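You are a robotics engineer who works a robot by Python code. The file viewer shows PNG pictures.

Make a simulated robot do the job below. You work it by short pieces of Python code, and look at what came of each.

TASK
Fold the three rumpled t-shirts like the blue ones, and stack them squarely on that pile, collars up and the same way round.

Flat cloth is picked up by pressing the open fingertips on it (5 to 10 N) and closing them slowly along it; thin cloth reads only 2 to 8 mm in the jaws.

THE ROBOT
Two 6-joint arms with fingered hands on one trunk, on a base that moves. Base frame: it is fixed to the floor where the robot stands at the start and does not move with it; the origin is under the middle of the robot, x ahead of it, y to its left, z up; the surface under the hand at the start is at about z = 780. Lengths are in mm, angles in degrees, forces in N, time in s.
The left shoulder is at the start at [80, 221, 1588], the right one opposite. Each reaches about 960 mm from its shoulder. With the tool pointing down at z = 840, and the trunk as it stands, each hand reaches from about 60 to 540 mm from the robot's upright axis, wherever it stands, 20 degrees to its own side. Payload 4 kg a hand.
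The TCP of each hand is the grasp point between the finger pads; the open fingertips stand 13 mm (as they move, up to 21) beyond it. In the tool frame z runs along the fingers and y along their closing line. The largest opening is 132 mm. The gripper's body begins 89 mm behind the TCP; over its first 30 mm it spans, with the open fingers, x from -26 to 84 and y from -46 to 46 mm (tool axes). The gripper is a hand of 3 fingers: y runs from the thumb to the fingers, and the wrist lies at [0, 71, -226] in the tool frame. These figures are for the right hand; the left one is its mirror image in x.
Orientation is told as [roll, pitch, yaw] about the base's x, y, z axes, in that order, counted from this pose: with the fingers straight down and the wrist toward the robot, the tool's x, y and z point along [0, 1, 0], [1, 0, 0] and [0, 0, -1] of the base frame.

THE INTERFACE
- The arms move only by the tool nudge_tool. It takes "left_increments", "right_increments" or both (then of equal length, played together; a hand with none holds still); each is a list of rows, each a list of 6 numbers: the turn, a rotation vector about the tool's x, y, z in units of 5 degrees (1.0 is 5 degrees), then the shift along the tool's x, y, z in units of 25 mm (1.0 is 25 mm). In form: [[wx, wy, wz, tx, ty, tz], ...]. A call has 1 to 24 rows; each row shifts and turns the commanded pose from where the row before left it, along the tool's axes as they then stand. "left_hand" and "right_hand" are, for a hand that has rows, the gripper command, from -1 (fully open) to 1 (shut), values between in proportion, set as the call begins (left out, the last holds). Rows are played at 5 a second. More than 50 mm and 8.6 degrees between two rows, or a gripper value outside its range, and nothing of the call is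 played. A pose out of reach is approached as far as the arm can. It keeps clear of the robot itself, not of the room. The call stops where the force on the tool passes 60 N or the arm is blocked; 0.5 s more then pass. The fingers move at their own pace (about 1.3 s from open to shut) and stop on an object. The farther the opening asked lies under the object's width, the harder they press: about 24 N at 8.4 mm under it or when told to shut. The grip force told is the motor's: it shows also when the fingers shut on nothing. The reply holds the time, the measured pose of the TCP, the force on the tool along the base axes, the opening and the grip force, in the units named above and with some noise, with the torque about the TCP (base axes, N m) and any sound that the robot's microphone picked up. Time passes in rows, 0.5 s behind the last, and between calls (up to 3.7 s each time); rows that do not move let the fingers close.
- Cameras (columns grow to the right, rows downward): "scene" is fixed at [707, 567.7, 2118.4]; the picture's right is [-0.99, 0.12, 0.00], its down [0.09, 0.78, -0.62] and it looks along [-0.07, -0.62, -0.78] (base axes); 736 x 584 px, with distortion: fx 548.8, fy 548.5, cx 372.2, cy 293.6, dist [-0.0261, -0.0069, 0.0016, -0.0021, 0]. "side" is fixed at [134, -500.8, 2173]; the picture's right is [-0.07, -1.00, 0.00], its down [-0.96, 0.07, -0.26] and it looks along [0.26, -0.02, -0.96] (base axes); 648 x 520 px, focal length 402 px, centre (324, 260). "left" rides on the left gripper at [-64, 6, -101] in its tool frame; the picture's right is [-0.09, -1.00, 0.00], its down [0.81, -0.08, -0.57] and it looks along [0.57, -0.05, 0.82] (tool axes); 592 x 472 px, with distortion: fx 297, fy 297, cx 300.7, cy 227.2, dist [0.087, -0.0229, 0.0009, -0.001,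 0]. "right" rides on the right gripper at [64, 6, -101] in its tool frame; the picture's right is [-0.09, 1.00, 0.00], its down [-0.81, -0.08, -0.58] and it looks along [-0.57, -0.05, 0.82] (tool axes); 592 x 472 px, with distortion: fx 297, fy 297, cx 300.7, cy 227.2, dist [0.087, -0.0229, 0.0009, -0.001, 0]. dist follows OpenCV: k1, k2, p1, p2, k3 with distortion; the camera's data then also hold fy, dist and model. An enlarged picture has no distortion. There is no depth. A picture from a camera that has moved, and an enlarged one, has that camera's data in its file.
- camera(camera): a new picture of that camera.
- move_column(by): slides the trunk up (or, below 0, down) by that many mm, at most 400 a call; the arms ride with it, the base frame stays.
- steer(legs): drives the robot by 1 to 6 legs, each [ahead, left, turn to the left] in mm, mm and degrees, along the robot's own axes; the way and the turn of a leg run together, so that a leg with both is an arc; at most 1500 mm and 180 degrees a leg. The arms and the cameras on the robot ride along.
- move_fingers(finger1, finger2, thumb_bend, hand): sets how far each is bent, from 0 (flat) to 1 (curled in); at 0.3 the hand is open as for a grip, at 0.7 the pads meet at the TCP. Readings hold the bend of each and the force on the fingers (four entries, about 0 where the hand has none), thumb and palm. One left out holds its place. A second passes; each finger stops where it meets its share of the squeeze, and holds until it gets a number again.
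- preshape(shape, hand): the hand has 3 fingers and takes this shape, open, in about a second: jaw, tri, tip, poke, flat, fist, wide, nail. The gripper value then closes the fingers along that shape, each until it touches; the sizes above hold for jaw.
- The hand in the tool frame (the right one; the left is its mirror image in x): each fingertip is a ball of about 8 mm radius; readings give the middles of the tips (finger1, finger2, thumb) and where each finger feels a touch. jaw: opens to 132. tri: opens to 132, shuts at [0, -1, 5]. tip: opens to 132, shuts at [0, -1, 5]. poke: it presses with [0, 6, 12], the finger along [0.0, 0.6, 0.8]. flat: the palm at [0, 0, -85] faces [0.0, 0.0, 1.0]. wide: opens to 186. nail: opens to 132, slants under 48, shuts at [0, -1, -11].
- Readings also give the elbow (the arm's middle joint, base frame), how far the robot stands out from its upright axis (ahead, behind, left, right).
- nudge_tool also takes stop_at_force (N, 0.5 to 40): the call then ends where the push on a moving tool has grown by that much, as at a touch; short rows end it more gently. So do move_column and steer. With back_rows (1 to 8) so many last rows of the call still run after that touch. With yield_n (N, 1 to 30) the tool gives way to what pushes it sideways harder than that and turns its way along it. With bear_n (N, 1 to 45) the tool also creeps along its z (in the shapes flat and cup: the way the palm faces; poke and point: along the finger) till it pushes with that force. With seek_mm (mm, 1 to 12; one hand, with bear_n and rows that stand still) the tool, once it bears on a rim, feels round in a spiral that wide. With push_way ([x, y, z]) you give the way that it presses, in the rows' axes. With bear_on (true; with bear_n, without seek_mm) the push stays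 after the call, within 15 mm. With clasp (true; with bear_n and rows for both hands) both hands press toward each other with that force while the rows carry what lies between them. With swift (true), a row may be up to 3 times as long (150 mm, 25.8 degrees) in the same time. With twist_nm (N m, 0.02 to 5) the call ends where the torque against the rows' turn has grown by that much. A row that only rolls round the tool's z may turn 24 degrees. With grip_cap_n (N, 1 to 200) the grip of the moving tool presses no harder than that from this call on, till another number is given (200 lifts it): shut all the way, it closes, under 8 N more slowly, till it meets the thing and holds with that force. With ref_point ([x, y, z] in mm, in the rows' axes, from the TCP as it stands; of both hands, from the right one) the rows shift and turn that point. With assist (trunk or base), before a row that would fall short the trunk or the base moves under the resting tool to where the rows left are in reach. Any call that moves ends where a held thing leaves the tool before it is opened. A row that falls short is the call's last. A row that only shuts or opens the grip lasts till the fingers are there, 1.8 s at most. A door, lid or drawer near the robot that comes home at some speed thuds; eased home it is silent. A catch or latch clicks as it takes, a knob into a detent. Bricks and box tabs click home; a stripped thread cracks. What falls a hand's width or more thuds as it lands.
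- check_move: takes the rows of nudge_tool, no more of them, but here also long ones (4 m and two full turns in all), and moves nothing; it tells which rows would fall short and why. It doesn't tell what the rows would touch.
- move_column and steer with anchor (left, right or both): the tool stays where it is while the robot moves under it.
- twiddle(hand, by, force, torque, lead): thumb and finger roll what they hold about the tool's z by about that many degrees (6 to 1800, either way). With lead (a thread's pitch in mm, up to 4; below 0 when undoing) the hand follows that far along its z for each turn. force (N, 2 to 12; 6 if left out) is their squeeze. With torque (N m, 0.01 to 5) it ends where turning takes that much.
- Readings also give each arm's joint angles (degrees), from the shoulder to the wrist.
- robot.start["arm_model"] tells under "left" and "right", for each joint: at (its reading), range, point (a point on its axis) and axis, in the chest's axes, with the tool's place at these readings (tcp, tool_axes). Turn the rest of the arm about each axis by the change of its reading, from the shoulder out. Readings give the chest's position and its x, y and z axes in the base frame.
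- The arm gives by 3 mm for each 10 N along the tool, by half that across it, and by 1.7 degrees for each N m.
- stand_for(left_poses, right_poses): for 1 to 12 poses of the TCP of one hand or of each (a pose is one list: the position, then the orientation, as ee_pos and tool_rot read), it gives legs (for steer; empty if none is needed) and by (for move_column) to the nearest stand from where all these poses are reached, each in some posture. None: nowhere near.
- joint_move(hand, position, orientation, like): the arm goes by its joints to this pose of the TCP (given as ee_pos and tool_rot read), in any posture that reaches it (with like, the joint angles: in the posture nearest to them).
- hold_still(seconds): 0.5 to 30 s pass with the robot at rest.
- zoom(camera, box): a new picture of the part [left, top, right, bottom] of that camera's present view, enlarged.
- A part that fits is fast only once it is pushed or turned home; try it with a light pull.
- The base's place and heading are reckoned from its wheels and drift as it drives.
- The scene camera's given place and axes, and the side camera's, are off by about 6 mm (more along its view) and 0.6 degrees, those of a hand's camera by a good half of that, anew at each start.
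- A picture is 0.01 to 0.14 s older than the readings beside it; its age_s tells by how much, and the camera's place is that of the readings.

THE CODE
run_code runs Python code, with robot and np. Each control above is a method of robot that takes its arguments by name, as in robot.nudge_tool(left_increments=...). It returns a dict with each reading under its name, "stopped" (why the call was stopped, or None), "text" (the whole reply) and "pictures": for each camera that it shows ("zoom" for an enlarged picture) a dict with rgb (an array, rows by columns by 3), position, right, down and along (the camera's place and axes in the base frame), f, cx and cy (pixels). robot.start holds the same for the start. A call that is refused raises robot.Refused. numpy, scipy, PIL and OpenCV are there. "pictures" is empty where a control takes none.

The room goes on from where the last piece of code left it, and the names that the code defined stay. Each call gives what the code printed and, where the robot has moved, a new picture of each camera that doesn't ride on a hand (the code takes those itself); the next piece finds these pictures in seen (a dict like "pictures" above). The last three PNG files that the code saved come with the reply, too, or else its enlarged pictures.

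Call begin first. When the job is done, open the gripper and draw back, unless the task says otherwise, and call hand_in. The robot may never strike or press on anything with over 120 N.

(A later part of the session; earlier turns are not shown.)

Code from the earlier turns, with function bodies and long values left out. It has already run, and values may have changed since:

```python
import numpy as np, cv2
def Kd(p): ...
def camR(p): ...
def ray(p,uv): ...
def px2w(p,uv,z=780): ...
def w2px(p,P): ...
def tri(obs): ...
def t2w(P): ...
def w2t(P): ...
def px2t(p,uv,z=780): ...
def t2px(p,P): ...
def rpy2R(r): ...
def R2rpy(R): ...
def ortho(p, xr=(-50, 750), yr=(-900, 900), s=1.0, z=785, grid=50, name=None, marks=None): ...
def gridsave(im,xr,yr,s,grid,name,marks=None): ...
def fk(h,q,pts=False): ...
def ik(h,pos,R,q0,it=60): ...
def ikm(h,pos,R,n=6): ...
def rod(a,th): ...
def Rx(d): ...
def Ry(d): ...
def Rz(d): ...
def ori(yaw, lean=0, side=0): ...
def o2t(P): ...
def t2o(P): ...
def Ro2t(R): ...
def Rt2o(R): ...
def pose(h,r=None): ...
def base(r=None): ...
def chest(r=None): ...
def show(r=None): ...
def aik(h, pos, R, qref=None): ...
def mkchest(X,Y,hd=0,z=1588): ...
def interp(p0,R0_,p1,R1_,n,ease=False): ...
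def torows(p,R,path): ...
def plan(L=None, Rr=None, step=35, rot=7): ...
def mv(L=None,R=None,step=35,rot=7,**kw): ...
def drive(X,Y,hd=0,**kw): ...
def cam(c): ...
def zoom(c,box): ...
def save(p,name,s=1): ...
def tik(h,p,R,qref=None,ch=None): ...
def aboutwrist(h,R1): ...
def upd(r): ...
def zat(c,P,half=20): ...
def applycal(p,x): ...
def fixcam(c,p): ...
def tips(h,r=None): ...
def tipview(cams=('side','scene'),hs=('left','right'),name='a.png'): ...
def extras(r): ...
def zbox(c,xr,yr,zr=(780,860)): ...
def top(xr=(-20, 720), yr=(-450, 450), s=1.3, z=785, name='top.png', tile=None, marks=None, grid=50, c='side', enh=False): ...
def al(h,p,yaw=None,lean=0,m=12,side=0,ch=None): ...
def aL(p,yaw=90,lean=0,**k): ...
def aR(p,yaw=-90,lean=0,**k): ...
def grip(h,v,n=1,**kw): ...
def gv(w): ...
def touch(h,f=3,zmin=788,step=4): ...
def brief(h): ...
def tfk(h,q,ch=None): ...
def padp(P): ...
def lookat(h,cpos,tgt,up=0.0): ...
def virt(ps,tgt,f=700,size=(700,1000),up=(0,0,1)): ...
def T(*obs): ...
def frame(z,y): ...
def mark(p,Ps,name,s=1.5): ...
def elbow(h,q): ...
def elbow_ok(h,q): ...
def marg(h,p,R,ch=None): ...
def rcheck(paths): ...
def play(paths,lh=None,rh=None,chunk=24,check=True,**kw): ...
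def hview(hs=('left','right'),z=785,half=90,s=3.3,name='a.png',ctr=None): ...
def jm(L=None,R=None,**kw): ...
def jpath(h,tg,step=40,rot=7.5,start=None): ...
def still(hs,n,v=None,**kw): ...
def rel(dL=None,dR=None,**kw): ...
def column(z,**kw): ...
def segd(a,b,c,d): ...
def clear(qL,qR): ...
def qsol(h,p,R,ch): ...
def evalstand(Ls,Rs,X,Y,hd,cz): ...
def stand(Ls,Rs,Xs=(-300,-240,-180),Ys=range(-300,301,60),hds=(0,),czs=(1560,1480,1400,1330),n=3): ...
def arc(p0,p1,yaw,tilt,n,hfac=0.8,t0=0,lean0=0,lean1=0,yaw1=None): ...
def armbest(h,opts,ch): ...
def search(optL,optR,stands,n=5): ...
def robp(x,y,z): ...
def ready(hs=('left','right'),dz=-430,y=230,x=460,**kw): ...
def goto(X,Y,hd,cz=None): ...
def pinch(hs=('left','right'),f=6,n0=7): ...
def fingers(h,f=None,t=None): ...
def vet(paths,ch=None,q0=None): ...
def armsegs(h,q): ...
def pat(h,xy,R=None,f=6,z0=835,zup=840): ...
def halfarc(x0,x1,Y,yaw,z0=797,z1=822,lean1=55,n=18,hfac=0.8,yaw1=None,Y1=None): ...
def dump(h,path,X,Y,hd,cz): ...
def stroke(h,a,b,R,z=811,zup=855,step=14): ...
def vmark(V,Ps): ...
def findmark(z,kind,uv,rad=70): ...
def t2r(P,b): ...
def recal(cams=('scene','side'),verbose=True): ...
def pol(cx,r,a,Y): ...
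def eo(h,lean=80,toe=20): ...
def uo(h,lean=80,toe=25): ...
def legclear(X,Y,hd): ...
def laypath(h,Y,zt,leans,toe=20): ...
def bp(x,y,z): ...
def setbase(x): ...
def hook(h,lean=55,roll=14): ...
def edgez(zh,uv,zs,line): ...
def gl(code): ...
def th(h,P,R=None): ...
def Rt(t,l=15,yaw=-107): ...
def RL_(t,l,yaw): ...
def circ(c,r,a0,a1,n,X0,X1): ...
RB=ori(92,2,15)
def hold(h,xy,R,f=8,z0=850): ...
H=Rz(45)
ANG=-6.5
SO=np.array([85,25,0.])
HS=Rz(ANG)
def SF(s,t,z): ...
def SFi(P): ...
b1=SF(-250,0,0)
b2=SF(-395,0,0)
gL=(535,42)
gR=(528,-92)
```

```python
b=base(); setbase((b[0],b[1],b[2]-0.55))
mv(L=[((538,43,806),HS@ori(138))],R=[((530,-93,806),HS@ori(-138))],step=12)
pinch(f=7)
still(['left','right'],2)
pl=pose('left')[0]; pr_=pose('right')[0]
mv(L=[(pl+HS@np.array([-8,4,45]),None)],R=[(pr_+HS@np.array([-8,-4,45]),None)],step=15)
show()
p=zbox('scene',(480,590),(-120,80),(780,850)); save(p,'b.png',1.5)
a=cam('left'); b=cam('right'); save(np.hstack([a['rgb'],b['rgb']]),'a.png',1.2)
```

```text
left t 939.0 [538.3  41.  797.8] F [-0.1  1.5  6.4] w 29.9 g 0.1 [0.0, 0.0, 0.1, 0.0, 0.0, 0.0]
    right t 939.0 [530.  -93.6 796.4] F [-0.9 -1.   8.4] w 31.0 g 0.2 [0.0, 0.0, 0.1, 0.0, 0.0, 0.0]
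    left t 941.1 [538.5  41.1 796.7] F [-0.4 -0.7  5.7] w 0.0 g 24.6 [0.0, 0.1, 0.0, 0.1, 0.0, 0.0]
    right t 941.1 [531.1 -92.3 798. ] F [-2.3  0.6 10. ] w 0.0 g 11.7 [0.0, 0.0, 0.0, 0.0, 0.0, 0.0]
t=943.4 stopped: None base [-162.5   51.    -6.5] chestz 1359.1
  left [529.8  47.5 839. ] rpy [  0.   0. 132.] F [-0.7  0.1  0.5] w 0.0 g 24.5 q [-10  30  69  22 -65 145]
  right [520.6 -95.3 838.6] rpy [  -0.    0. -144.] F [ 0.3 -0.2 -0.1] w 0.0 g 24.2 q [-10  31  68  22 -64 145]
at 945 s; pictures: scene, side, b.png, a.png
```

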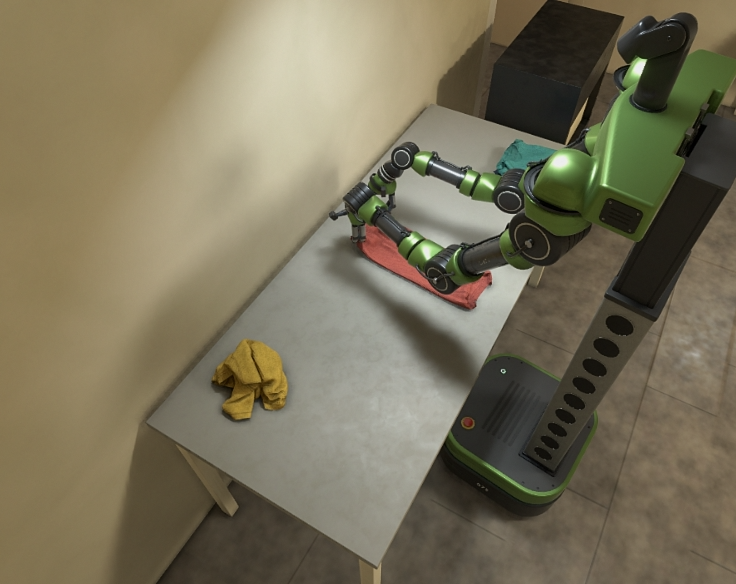

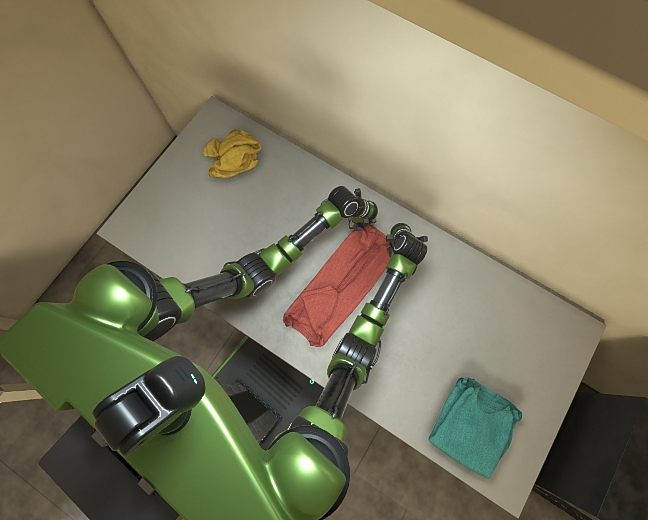

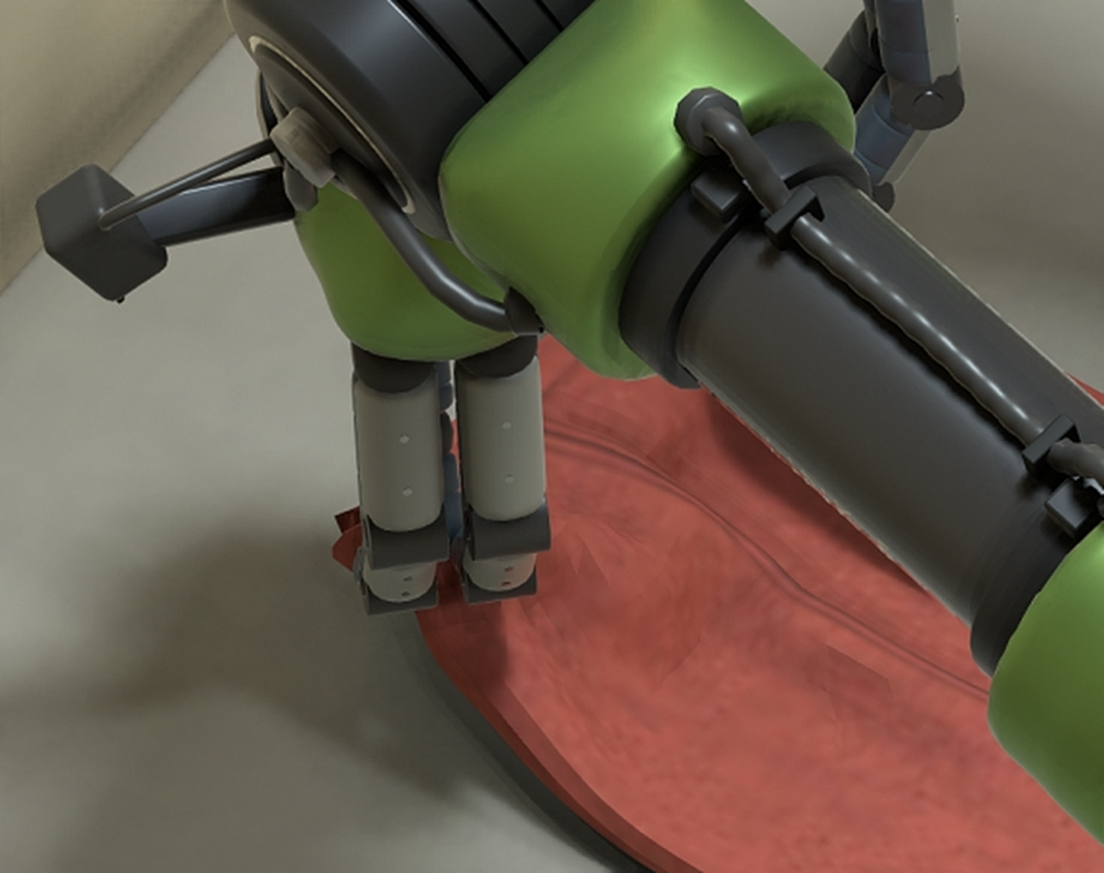

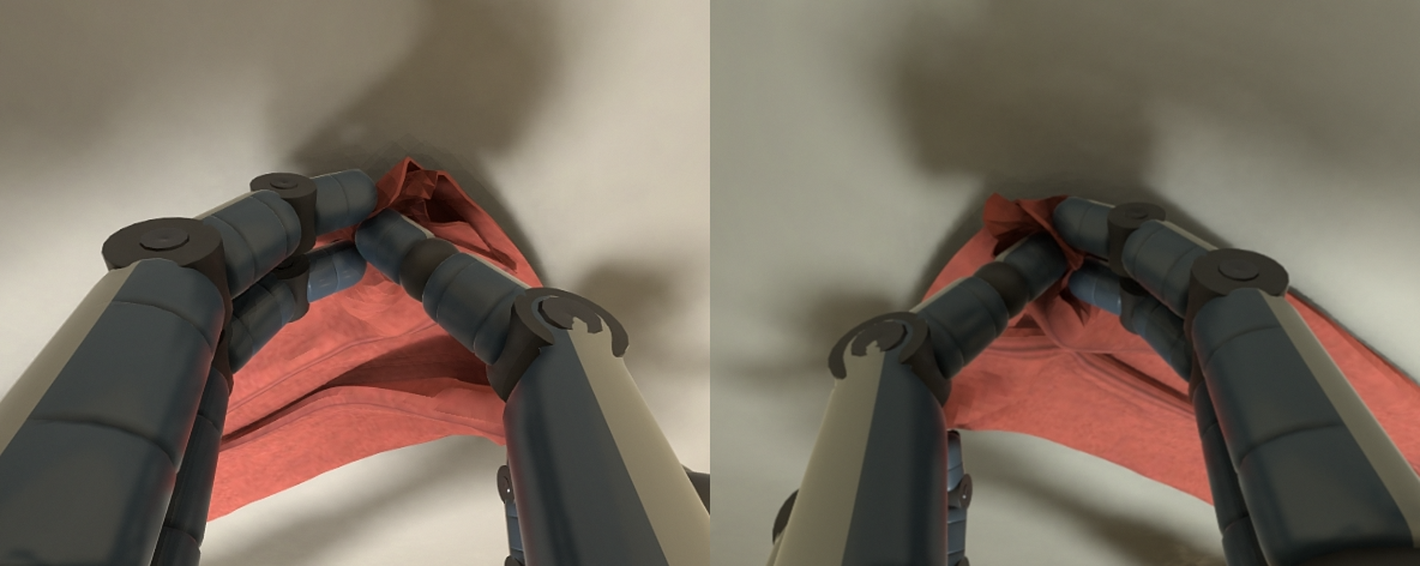

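```python
top(xr=(40,340),yr=(-120,150),s=2.5,name='b.png',grid=25)
sl=SFi(pose('left')[0]); sr=SFi(pose('right')[0]); print(sl,sr)
sf=256
def harc(a,t,yaw,lean,Rr=192,Rv=178): return (SF(sf+Rr*np.cos(np.radians(a)),t,792+Rv*np.sin(np.radians(a))),HS@ori(yaw,lean))
A=np.arange(25,91,8.125)
L_=[harc(a,74+3*a/90,138-18*a/90,22*a/90) for a in A]; R_=[harc(a,-72-3*a/90,-138+18*a/90,22*a/90) for a in A]
print(evalstand(L_,R_,*base()[:3],1360))
mv(L=L_,R=R_)
show()
b=base()
drive(b2[0],b2[1],ANG,anchor='both')
show()
top(xr=(40,440),yr=(-150,170),s=2.2,name='a.png',grid=25)
```

```text
[439.39779435  72.66660642 839.        ] [446.38386857 -70.20541592 838.6       ]
(np.float64(16.326052401618597), np.float64(63.63402466318922))
t=954.8 stopped: None base [-162.5   51.    -6.5] chestz 1359.0
  left [347.7  73.3 967.9] rpy [-20.  11. 112.] F [-0.2  0.5 -0.2] w 0.0 g 24.1 q [-15  -2 130  24 -78 133]
  right [330.8 -76.8 970.3] rpy [  19.   11. -125.] F [ 0.6 -0.6  0. ] w 0.0 g 23.9 q [-16  -2 131  22 -79 135]
t=958.7 stopped: None base [-308.2   75.7   -5.9] chestz 1358.6
  left [349.8  73.6 968.3] rpy [-20.  11. 112.] F [0.3 0.4 0.7] w 0.0 g 23.5 q [-11  18 105  27 -75 128]
  right [330.9 -74.8 969.9] rpy [  20.   11. -125.] F [0.5 0.4 0.2] w 0.0 g 23.7 q [-11  17 106  26 -75 129]
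at 961 s; pictures: scene, side, b.png, a.png
```

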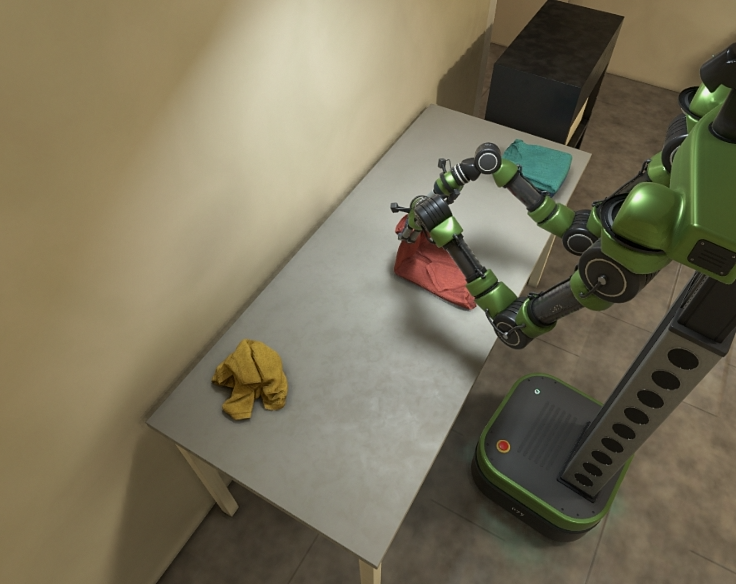

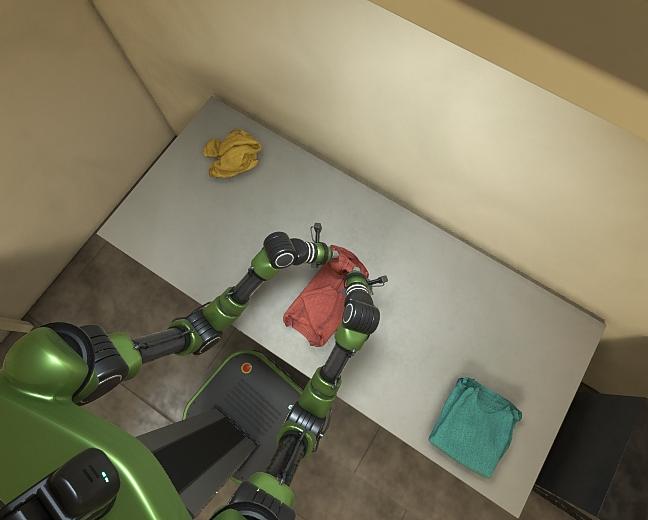

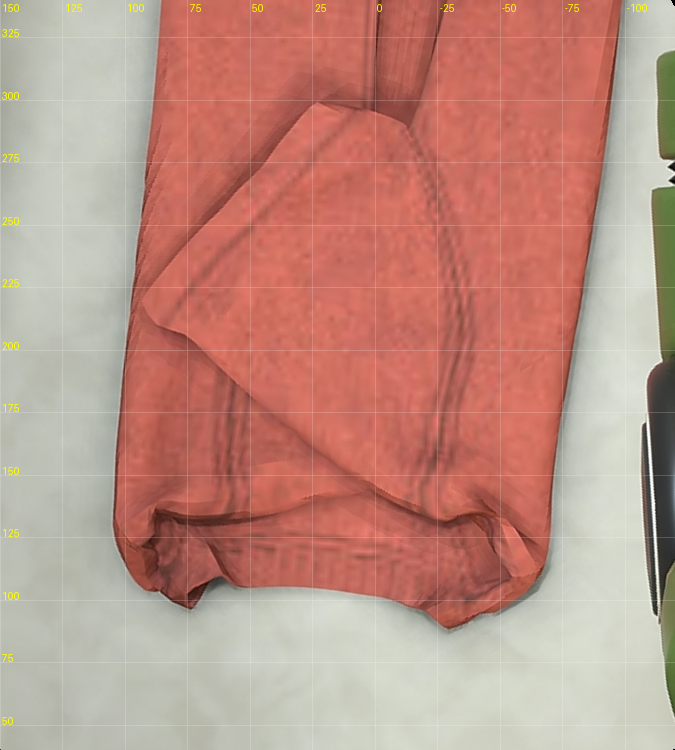

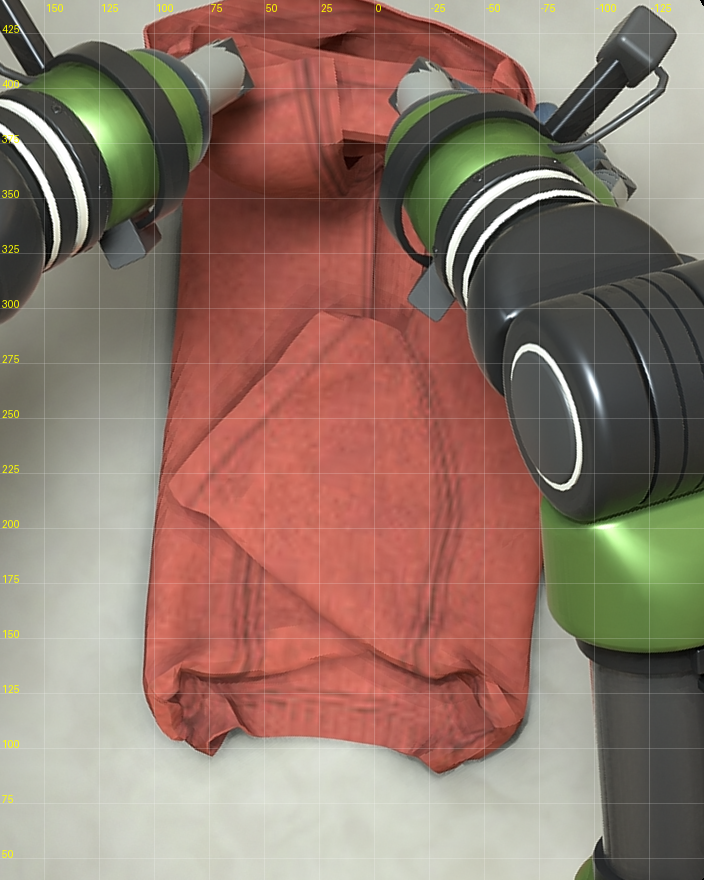

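```python
recal()
A=np.linspace(98,166,9)
L_=[harc(a,77+1*(a-90)/76,120-15*(a-90)/76,22+20*(a-90)/76,Rr=183) for a in A]; R_=[harc(a,-76-2*(a-90)/76,-120+15*(a-90)/76,22+20*(a-90)/76,Rr=183) for a in A]
print(evalstand(L_,R_,*base()[:3],1360))
mv(L=L_,R=R_)
show(); print(SFi(pose('left')[0]),SFi(pose('right')[0]))
top(xr=(40,440),yr=(-150,170),s=2.2,name='a.png',grid=25,z=792)
p=zbox('scene',(70,360),(-100,130),(780,830)); save(p,'b.png',1.5)
```

```text
recal ['red', 'led'] [ 0.59 -4.73  0.05]
(np.float64(22.296392490840788), np.float64(69.27299096905224))
t=968.9 stopped: None base [-307.5   71.1   -5.8] chestz 1359.0
  left [172.   94.7 836.1] rpy [-41.  10.  95.] F [-0.6  0.7 -0.7] w 0.0 g 24.4 q [-18 -22 117  38 -42  90]
  right [153.8 -62.8 835.2] rpy [  41.   10. -108.] F [-0.7 -0.2 -0.6] w 0.0 g 23.8 q [-19 -22 117  36 -40  92]
[ 78.59091679  79.0562199  836.1       ] [ 78.25817701 -79.48065053 835.2       ]
at 972 s; pictures: scene, side, a.png, b.png
```

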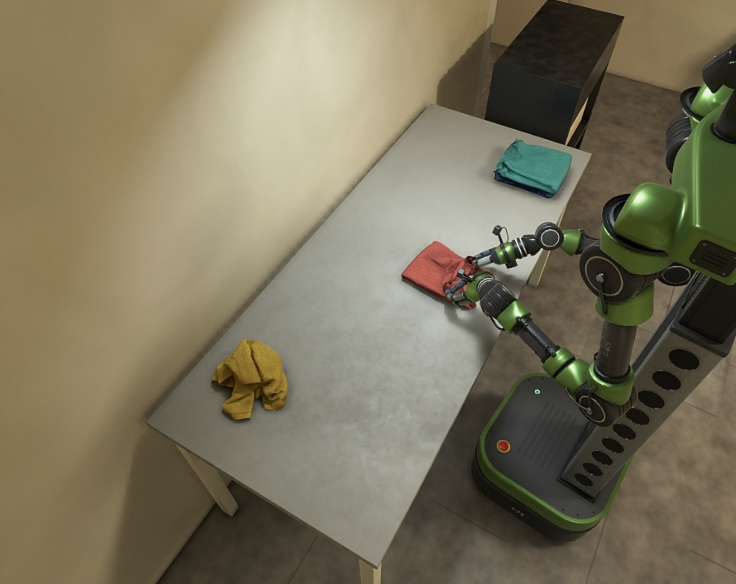

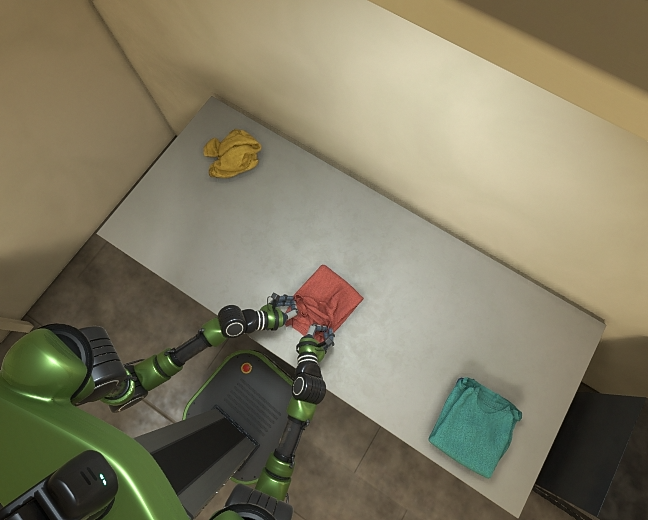

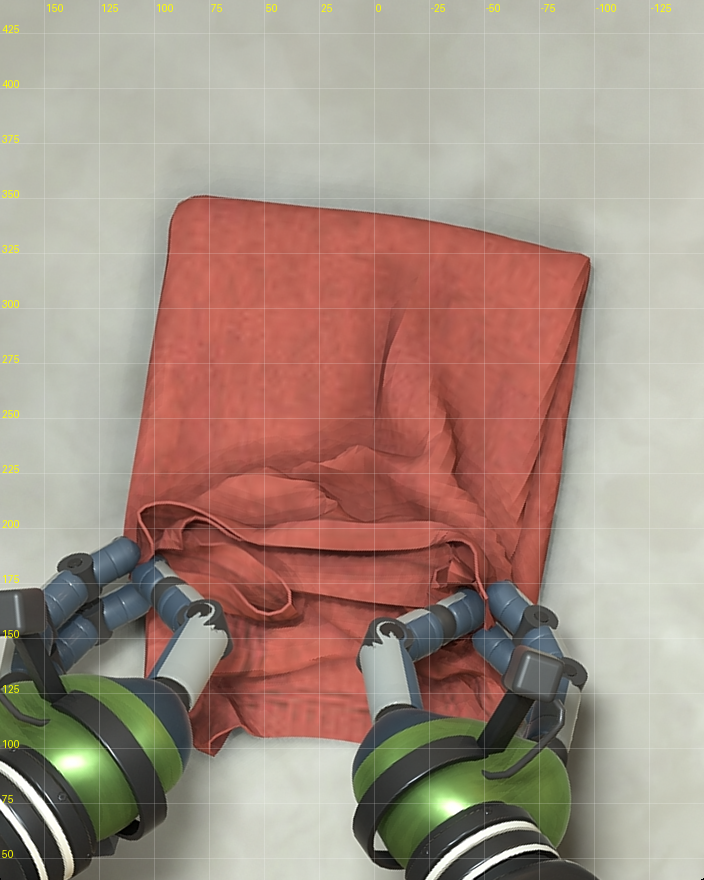

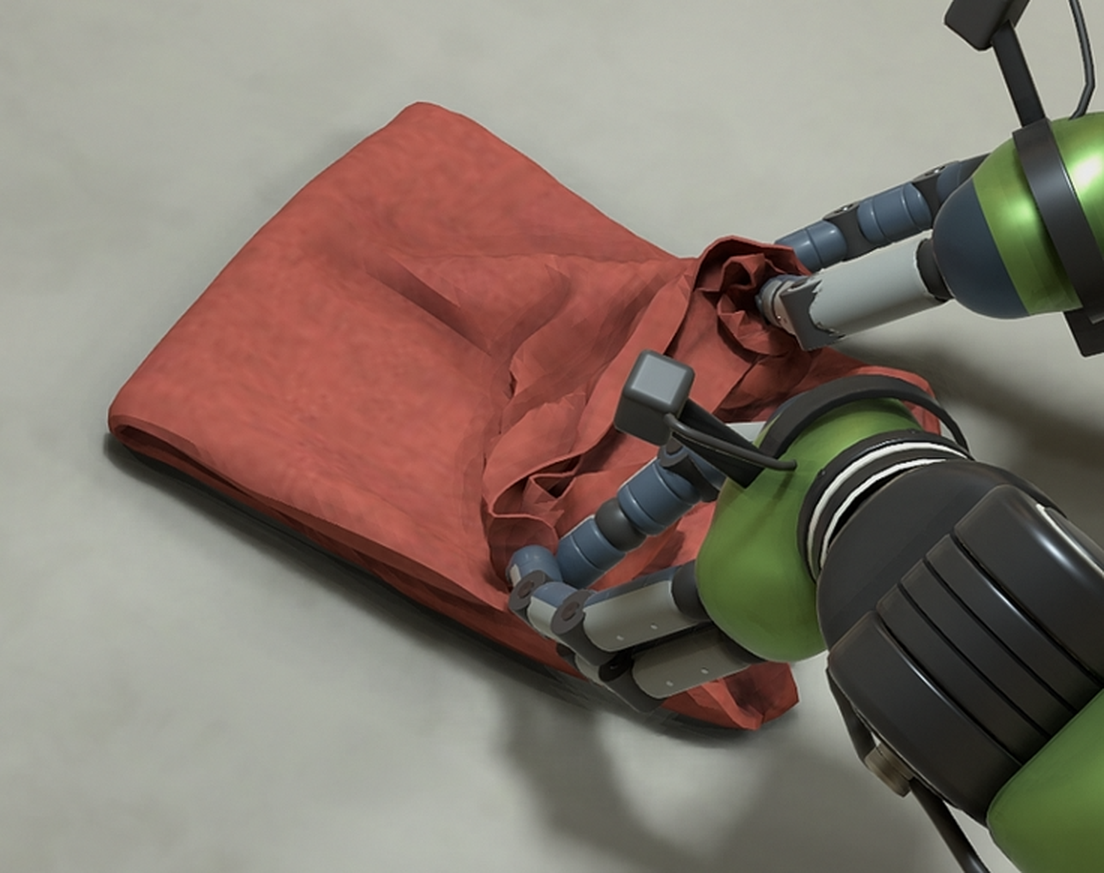

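```python
mv(L=[(SF(64,76,826),HS@ori(100,52))],R=[(SF(70,-84,826),HS@ori(-100,52))],step=8)
grip(['left','right'],gv(34),n=3)
rel(dL=(-30,8,30),dR=(-30,-8,30))
mv(L=[((150,200,900),ori(100,35))],R=[((130,-170,900),ori(-100,35))])
show()
top(xr=(40,440),yr=(-150,170),s=2.2,name='a.png',grid=25,z=795)
p=zbox('scene',(70,360),(-100,130),(780,830)); save(p,'b.png',1.5)
```

```text
t=981.8 stopped: None base [-307.5   71.    -5.8] chestz 1358.7
  left [151.7 199.4 898.4] rpy [-35.   6.  98.] F [0.4 0.2 0.1] w 34.8 g 0.0 q [  4 -25 133  41 -70  88]
  right [ 129.  -169.8  897.7] rpy [ 35.   6. -98.] F [ 1.1 -0.2  0.3] w 33.6 g 0.1 q [ 12 -18 129  50 -85  76]
at 982 s; pictures: scene, side, a.png, b.png
```

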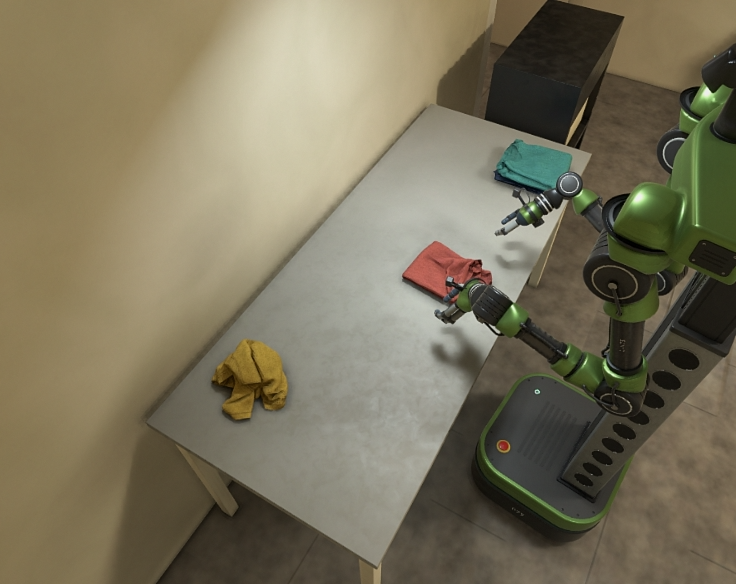

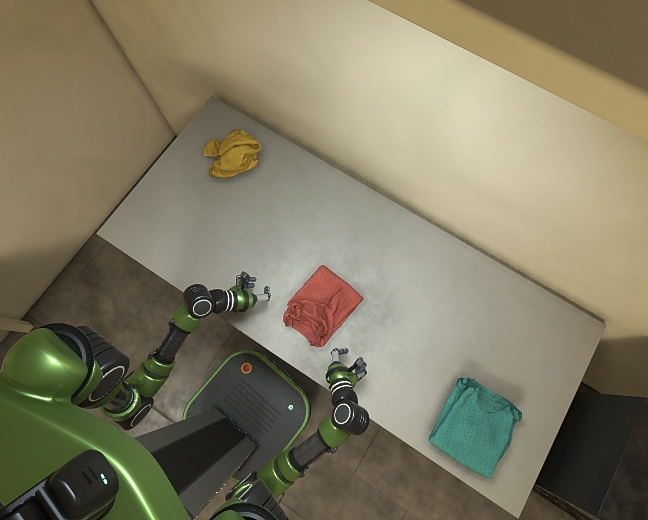

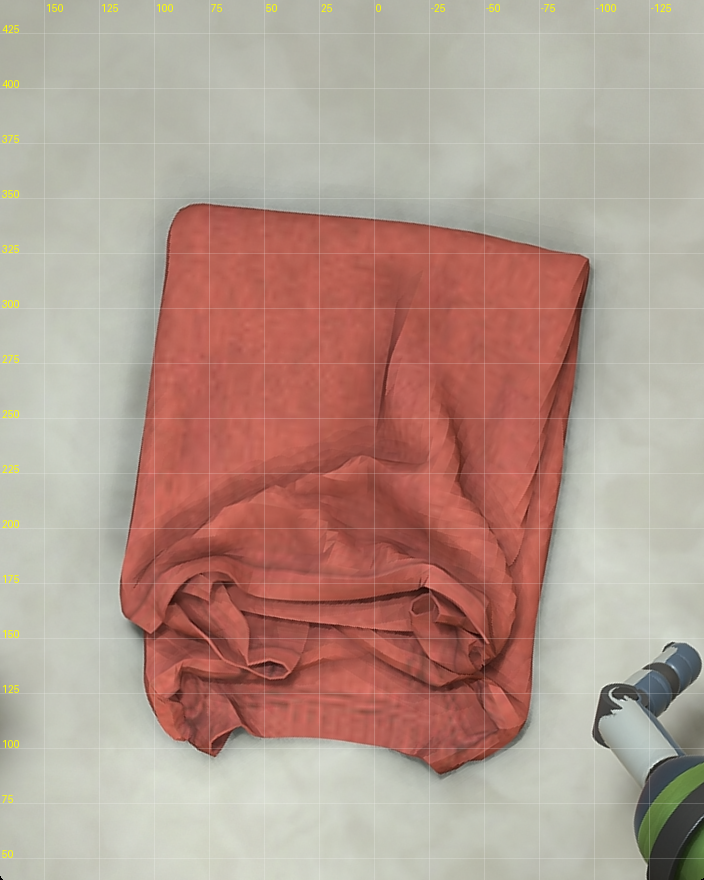

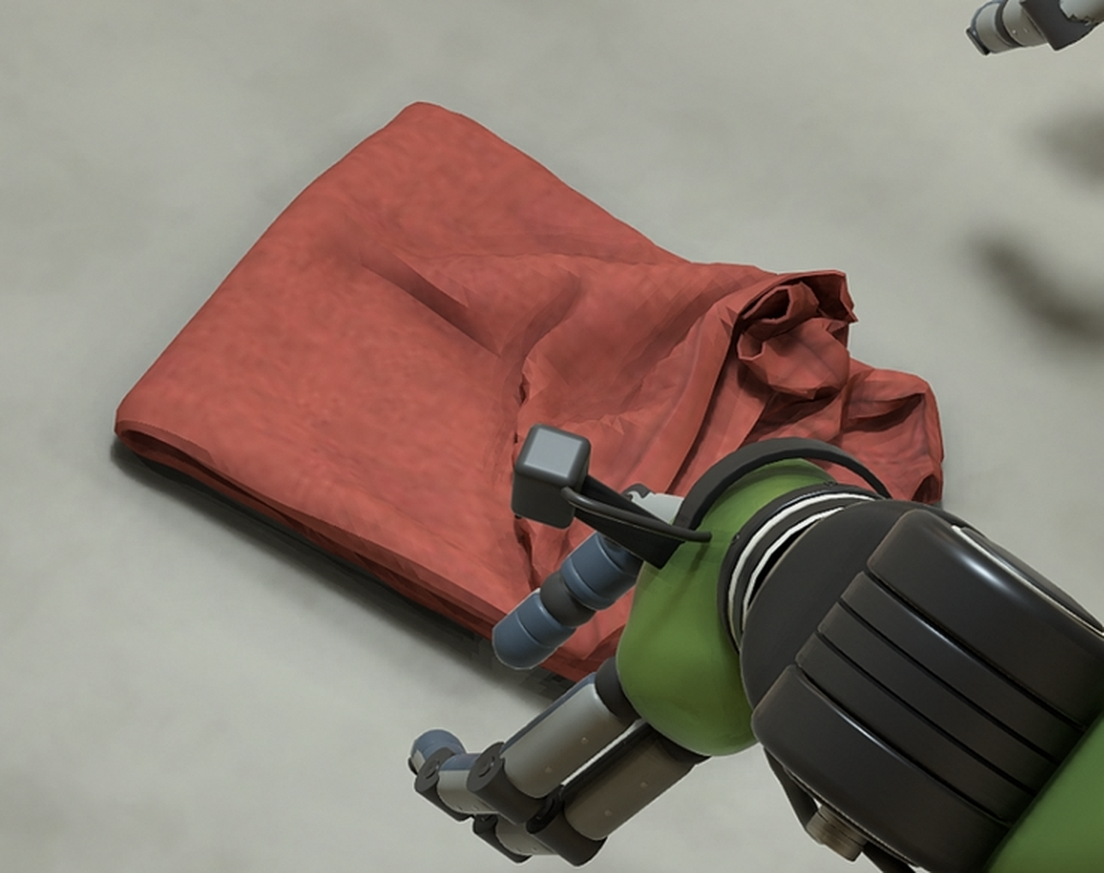

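```python
RHL=HS@ori(95,10,-22); RSR=HS@ori(-90,40)
hp=SF(218,45,0)
print(evalstand([((hp[0],hp[1],802),RHL)]*2,[(SF(165,-35,818),RSR),(SF(10,-38,816),RSR)],*base()[:3],1360))
hold('left',hp[:2],RHL)
jm(R=(SF(165,-35,870),RSR),rh=gv(44))
stroke('right',SF(165,-35,0)[:2],SF(15,-40,0)[:2],RSR,z=817,zup=865)
show()
mv(R=[((110,-190,900),ori(-100,35))])
top(xr=(40,440),yr=(-150,170),s=2.2,name='a.png',grid=25,z=795)
```

```text
(np.float64(26.459587559526597), np.float64(47.320350229531414))
  EXTRA {'left_still pressing with': 8}
    left t 987.6 [309.5  45.  798.5] F [-0.9  2.3  5.9] w 0.0 g 23.9 [0.0, 0.0, 0.0, 0.1, 0.0, 0.1]
  EXTRA {'left_still pressing with': 8}
  EXTRA {'left_still pressing with': 8}
  EXTRA {'left_still pressing with': 8}
t=994.8 stopped: None base [-307.5   71.1   -5.8] chestz 1360.4
  left [309.9  43.9 798.8] rpy [-9. 23. 84.] F [-0.8  1.9  7.5] w 0.0 g 24.4 q [ -3  18  72  63 -80  86]
  right [ 80.2 -17.3 842.4] rpy [ 40.   0. -96.] F [ 0.3  0.8 -0.6] w 43.4 g 0.0 q [-33 -29 125  22 -46 101]
  EXTRA {'left_still pressing with': 8}
at 997 s; pictures: scene, side, a.png
```

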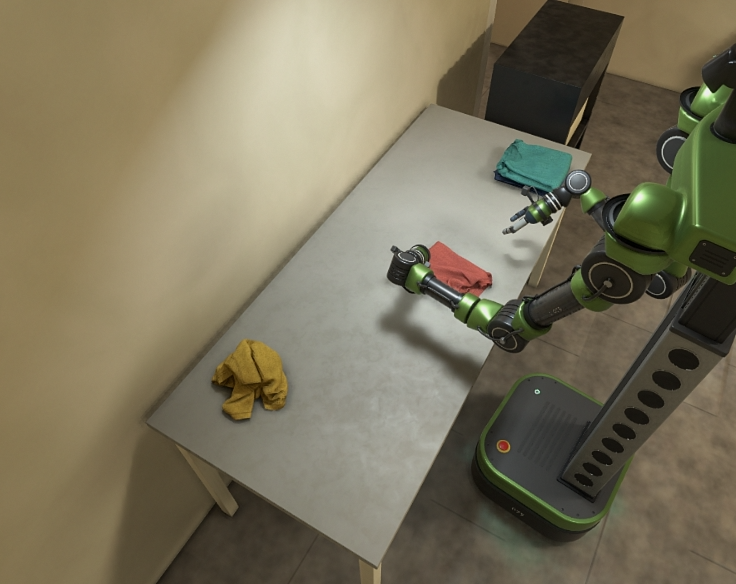

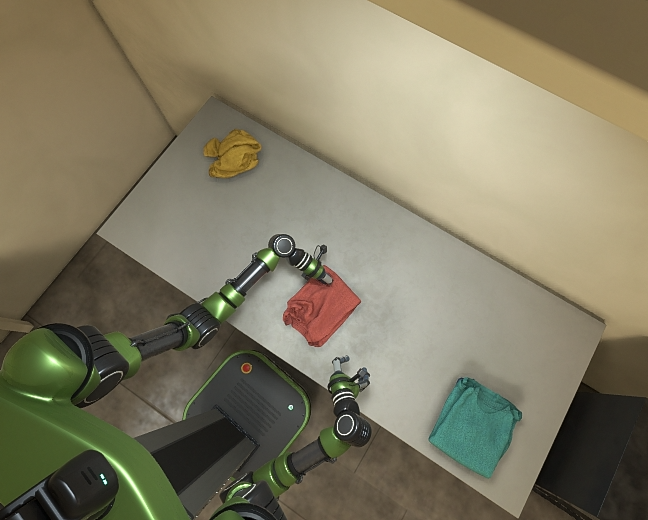

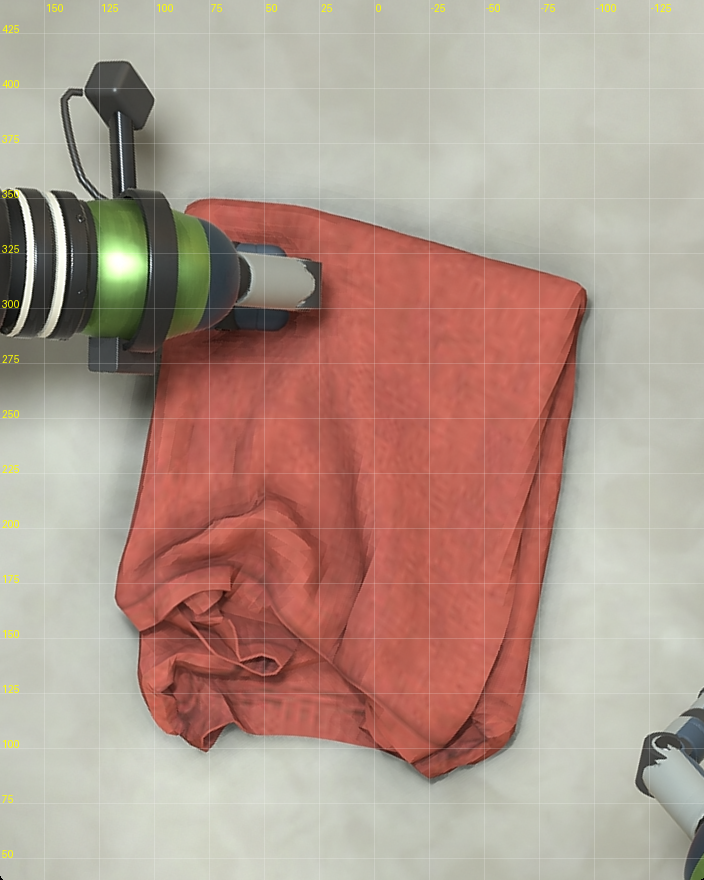

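```python
for R_ in (RSR,HS@ori(-90,45,15),HS@ori(-80,45,20)):
    print(evalstand([pose('left')]*2,[(SF(145,45,820),R_),(SF(20,48,818),R_)],*base()[:3],1360))
```

```text
(np.float64(32.9720432818105), np.float64(22.58927918545662))
(np.float64(27.691633393673925), np.float64(22.575553744899338))
(np.float64(34.95870724109545), np.float64(22.57432374242846))
at 997 s; pictures: none, as the robot has not moved
```

```python
RHR=HS@ori(-95,10,28); RSL=HS@ori(90,42,-8)
for t_ in(25,10,0):
    hp=SF(222,t_,0)
    print(evalstand([(SF(140,50,820),RSL),(SF(20,52,818),RSL)],[((hp[0],hp[1],802),RHR)]*2,*base()[:3],1360))
rel(dL=(0,15,50))
mv(L=[((200,190,890),ori(90,35))],lh=gv(44))
hp=SF(222,15,0)
hold('right',hp[:2],RHR)
jm(L=(SF(140,50,870),RSL))
stroke('left',SF(140,50,0)[:2],SF(25,54,0)[:2],RSL,z=821,zup=865)
show()
mv(L=[((150,210,900),ori(100,35))])
rel(dR=(0,-20,50))
mv(R=[((200,-200,900),ori(-100,35))])
top(xr=(40,440),yr=(-150,170),s=2.2,name='a.png',grid=25,z=795)
p=zbox('scene',(70,360),(-100,130),(780,830)); save(p,'b.png',1.5)
```

```text
(np.float64(28.355512362444756), np.float64(36.10542579486669))
(np.float64(28.355512362444756), np.float64(42.55157777433834))
(np.float64(28.355512362444756), np.float64(47.70984699322081))
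  EXTRA {'right_still pressing with': 8}
    right t 1005.6 [309.3  14.5 799.2] F [-1.3 -1.   6.9] w 0.1 g 24.1 [0.0, 0.1, 0.1, 0.0, 0.0, 0.0]
  EXTRA {'right_still pressing with': 8}
  EXTRA {'right_still pressing with': 8}
  EXTRA {'right_still pressing with': 8}
t=1011.0 stopped: None base [-307.5   71.    -5.8] chestz 1358.7
  left [104.7  77.6 845.3] rpy [-42.   6.  78.] F [-0.6  0.7  0.6] w 43.7 g 0.0 q [-19 -29 124  46 -52  74]
  right [309.6  17.  798. ] rpy [  9.  28. -97.] F [-1.4 -2.2  7.9] w 0.1 g 23.7 q [ -8  20  66  69 -74  84]
  EXTRA {'right_still pressing with': 8}
at 1016 s; pictures: scene, side, a.png, b.png
```

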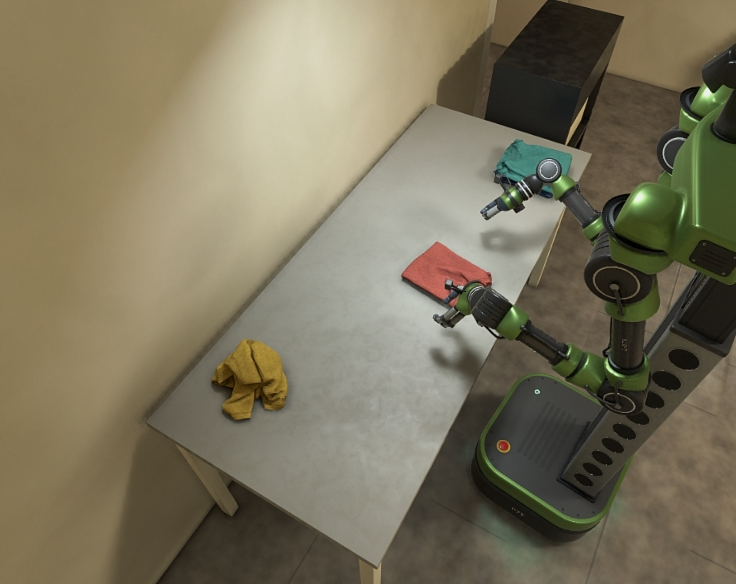

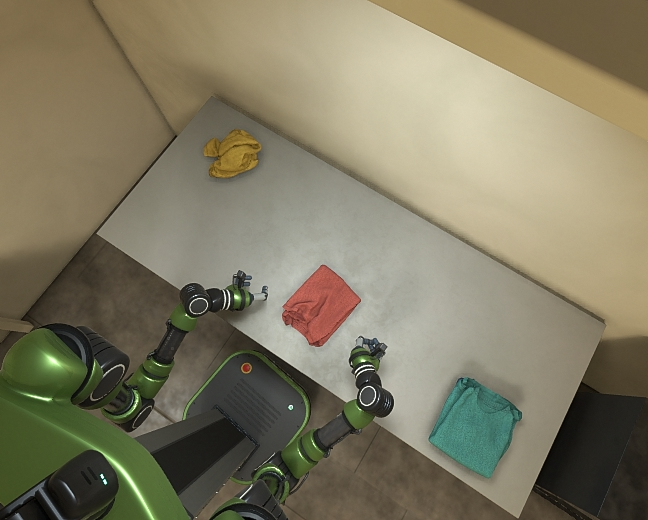

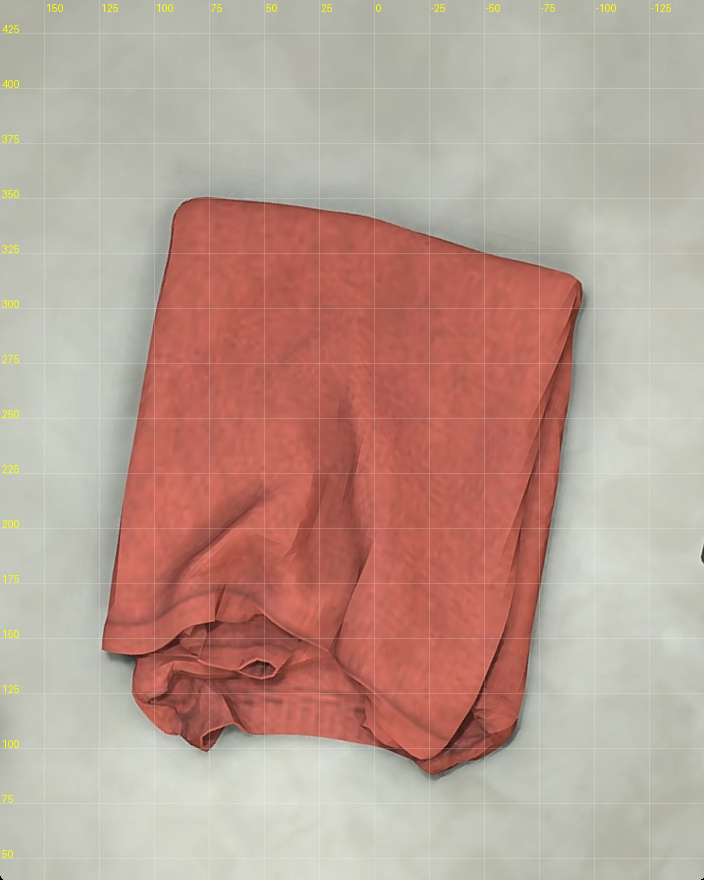

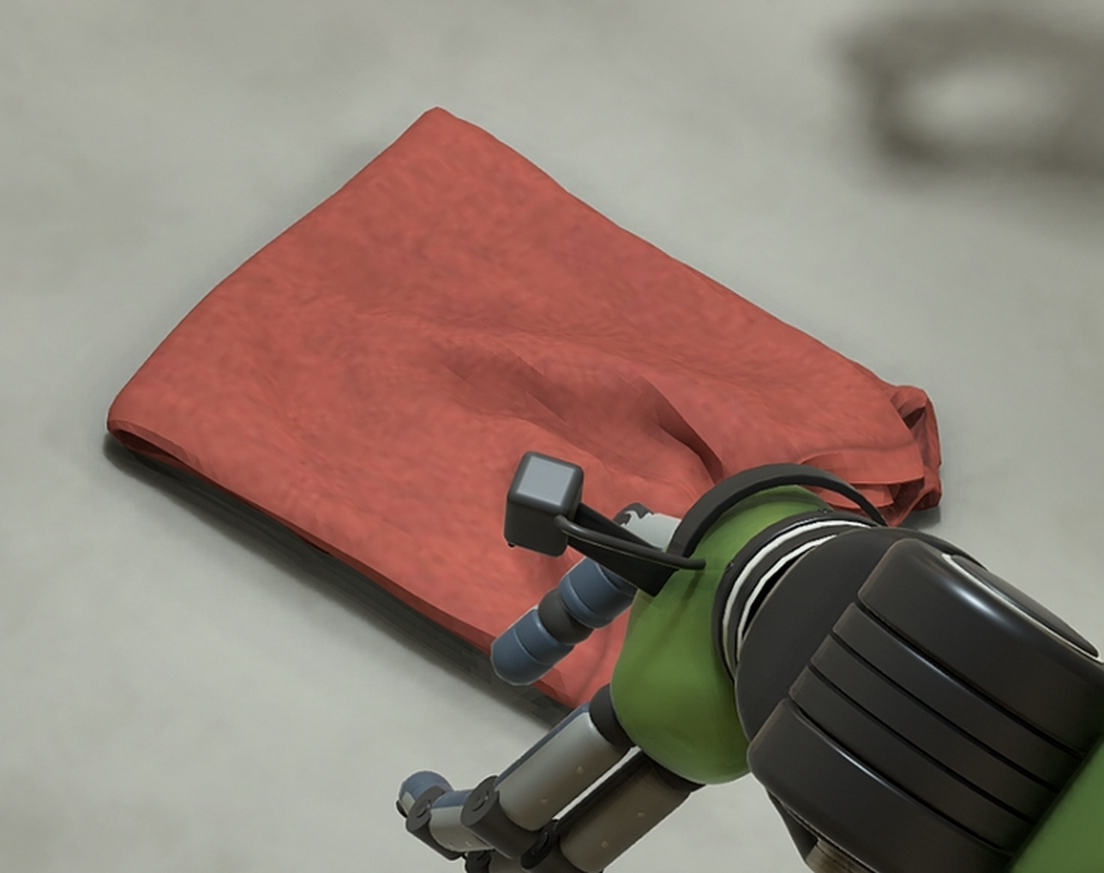

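```python
goto(-480,60,-6)
recal()
mv(L=[((20,110,860),ori(90,60))],R=[((10,-60,860),ori(-90,60))],lh=gv(110),rh=gv(110))
a=cam('left'); b=cam('right')
Va=virt([a],(130,40,800),f=700,size=(800,560)); Vb=virt([b],(130,0,800),f=700,size=(800,560))
save(np.hstack([Va['rgb'],Vb['rgb']]),'a.png',1)
p=zbox('scene',(70,360),(-100,130),(780,830)); save(p,'b.png',1.5)
```

```text
recal ['red', 'led'] [-7.77  6.87  0.2 ]
at 1020 s; pictures: scene, side, a.png, b.png
```

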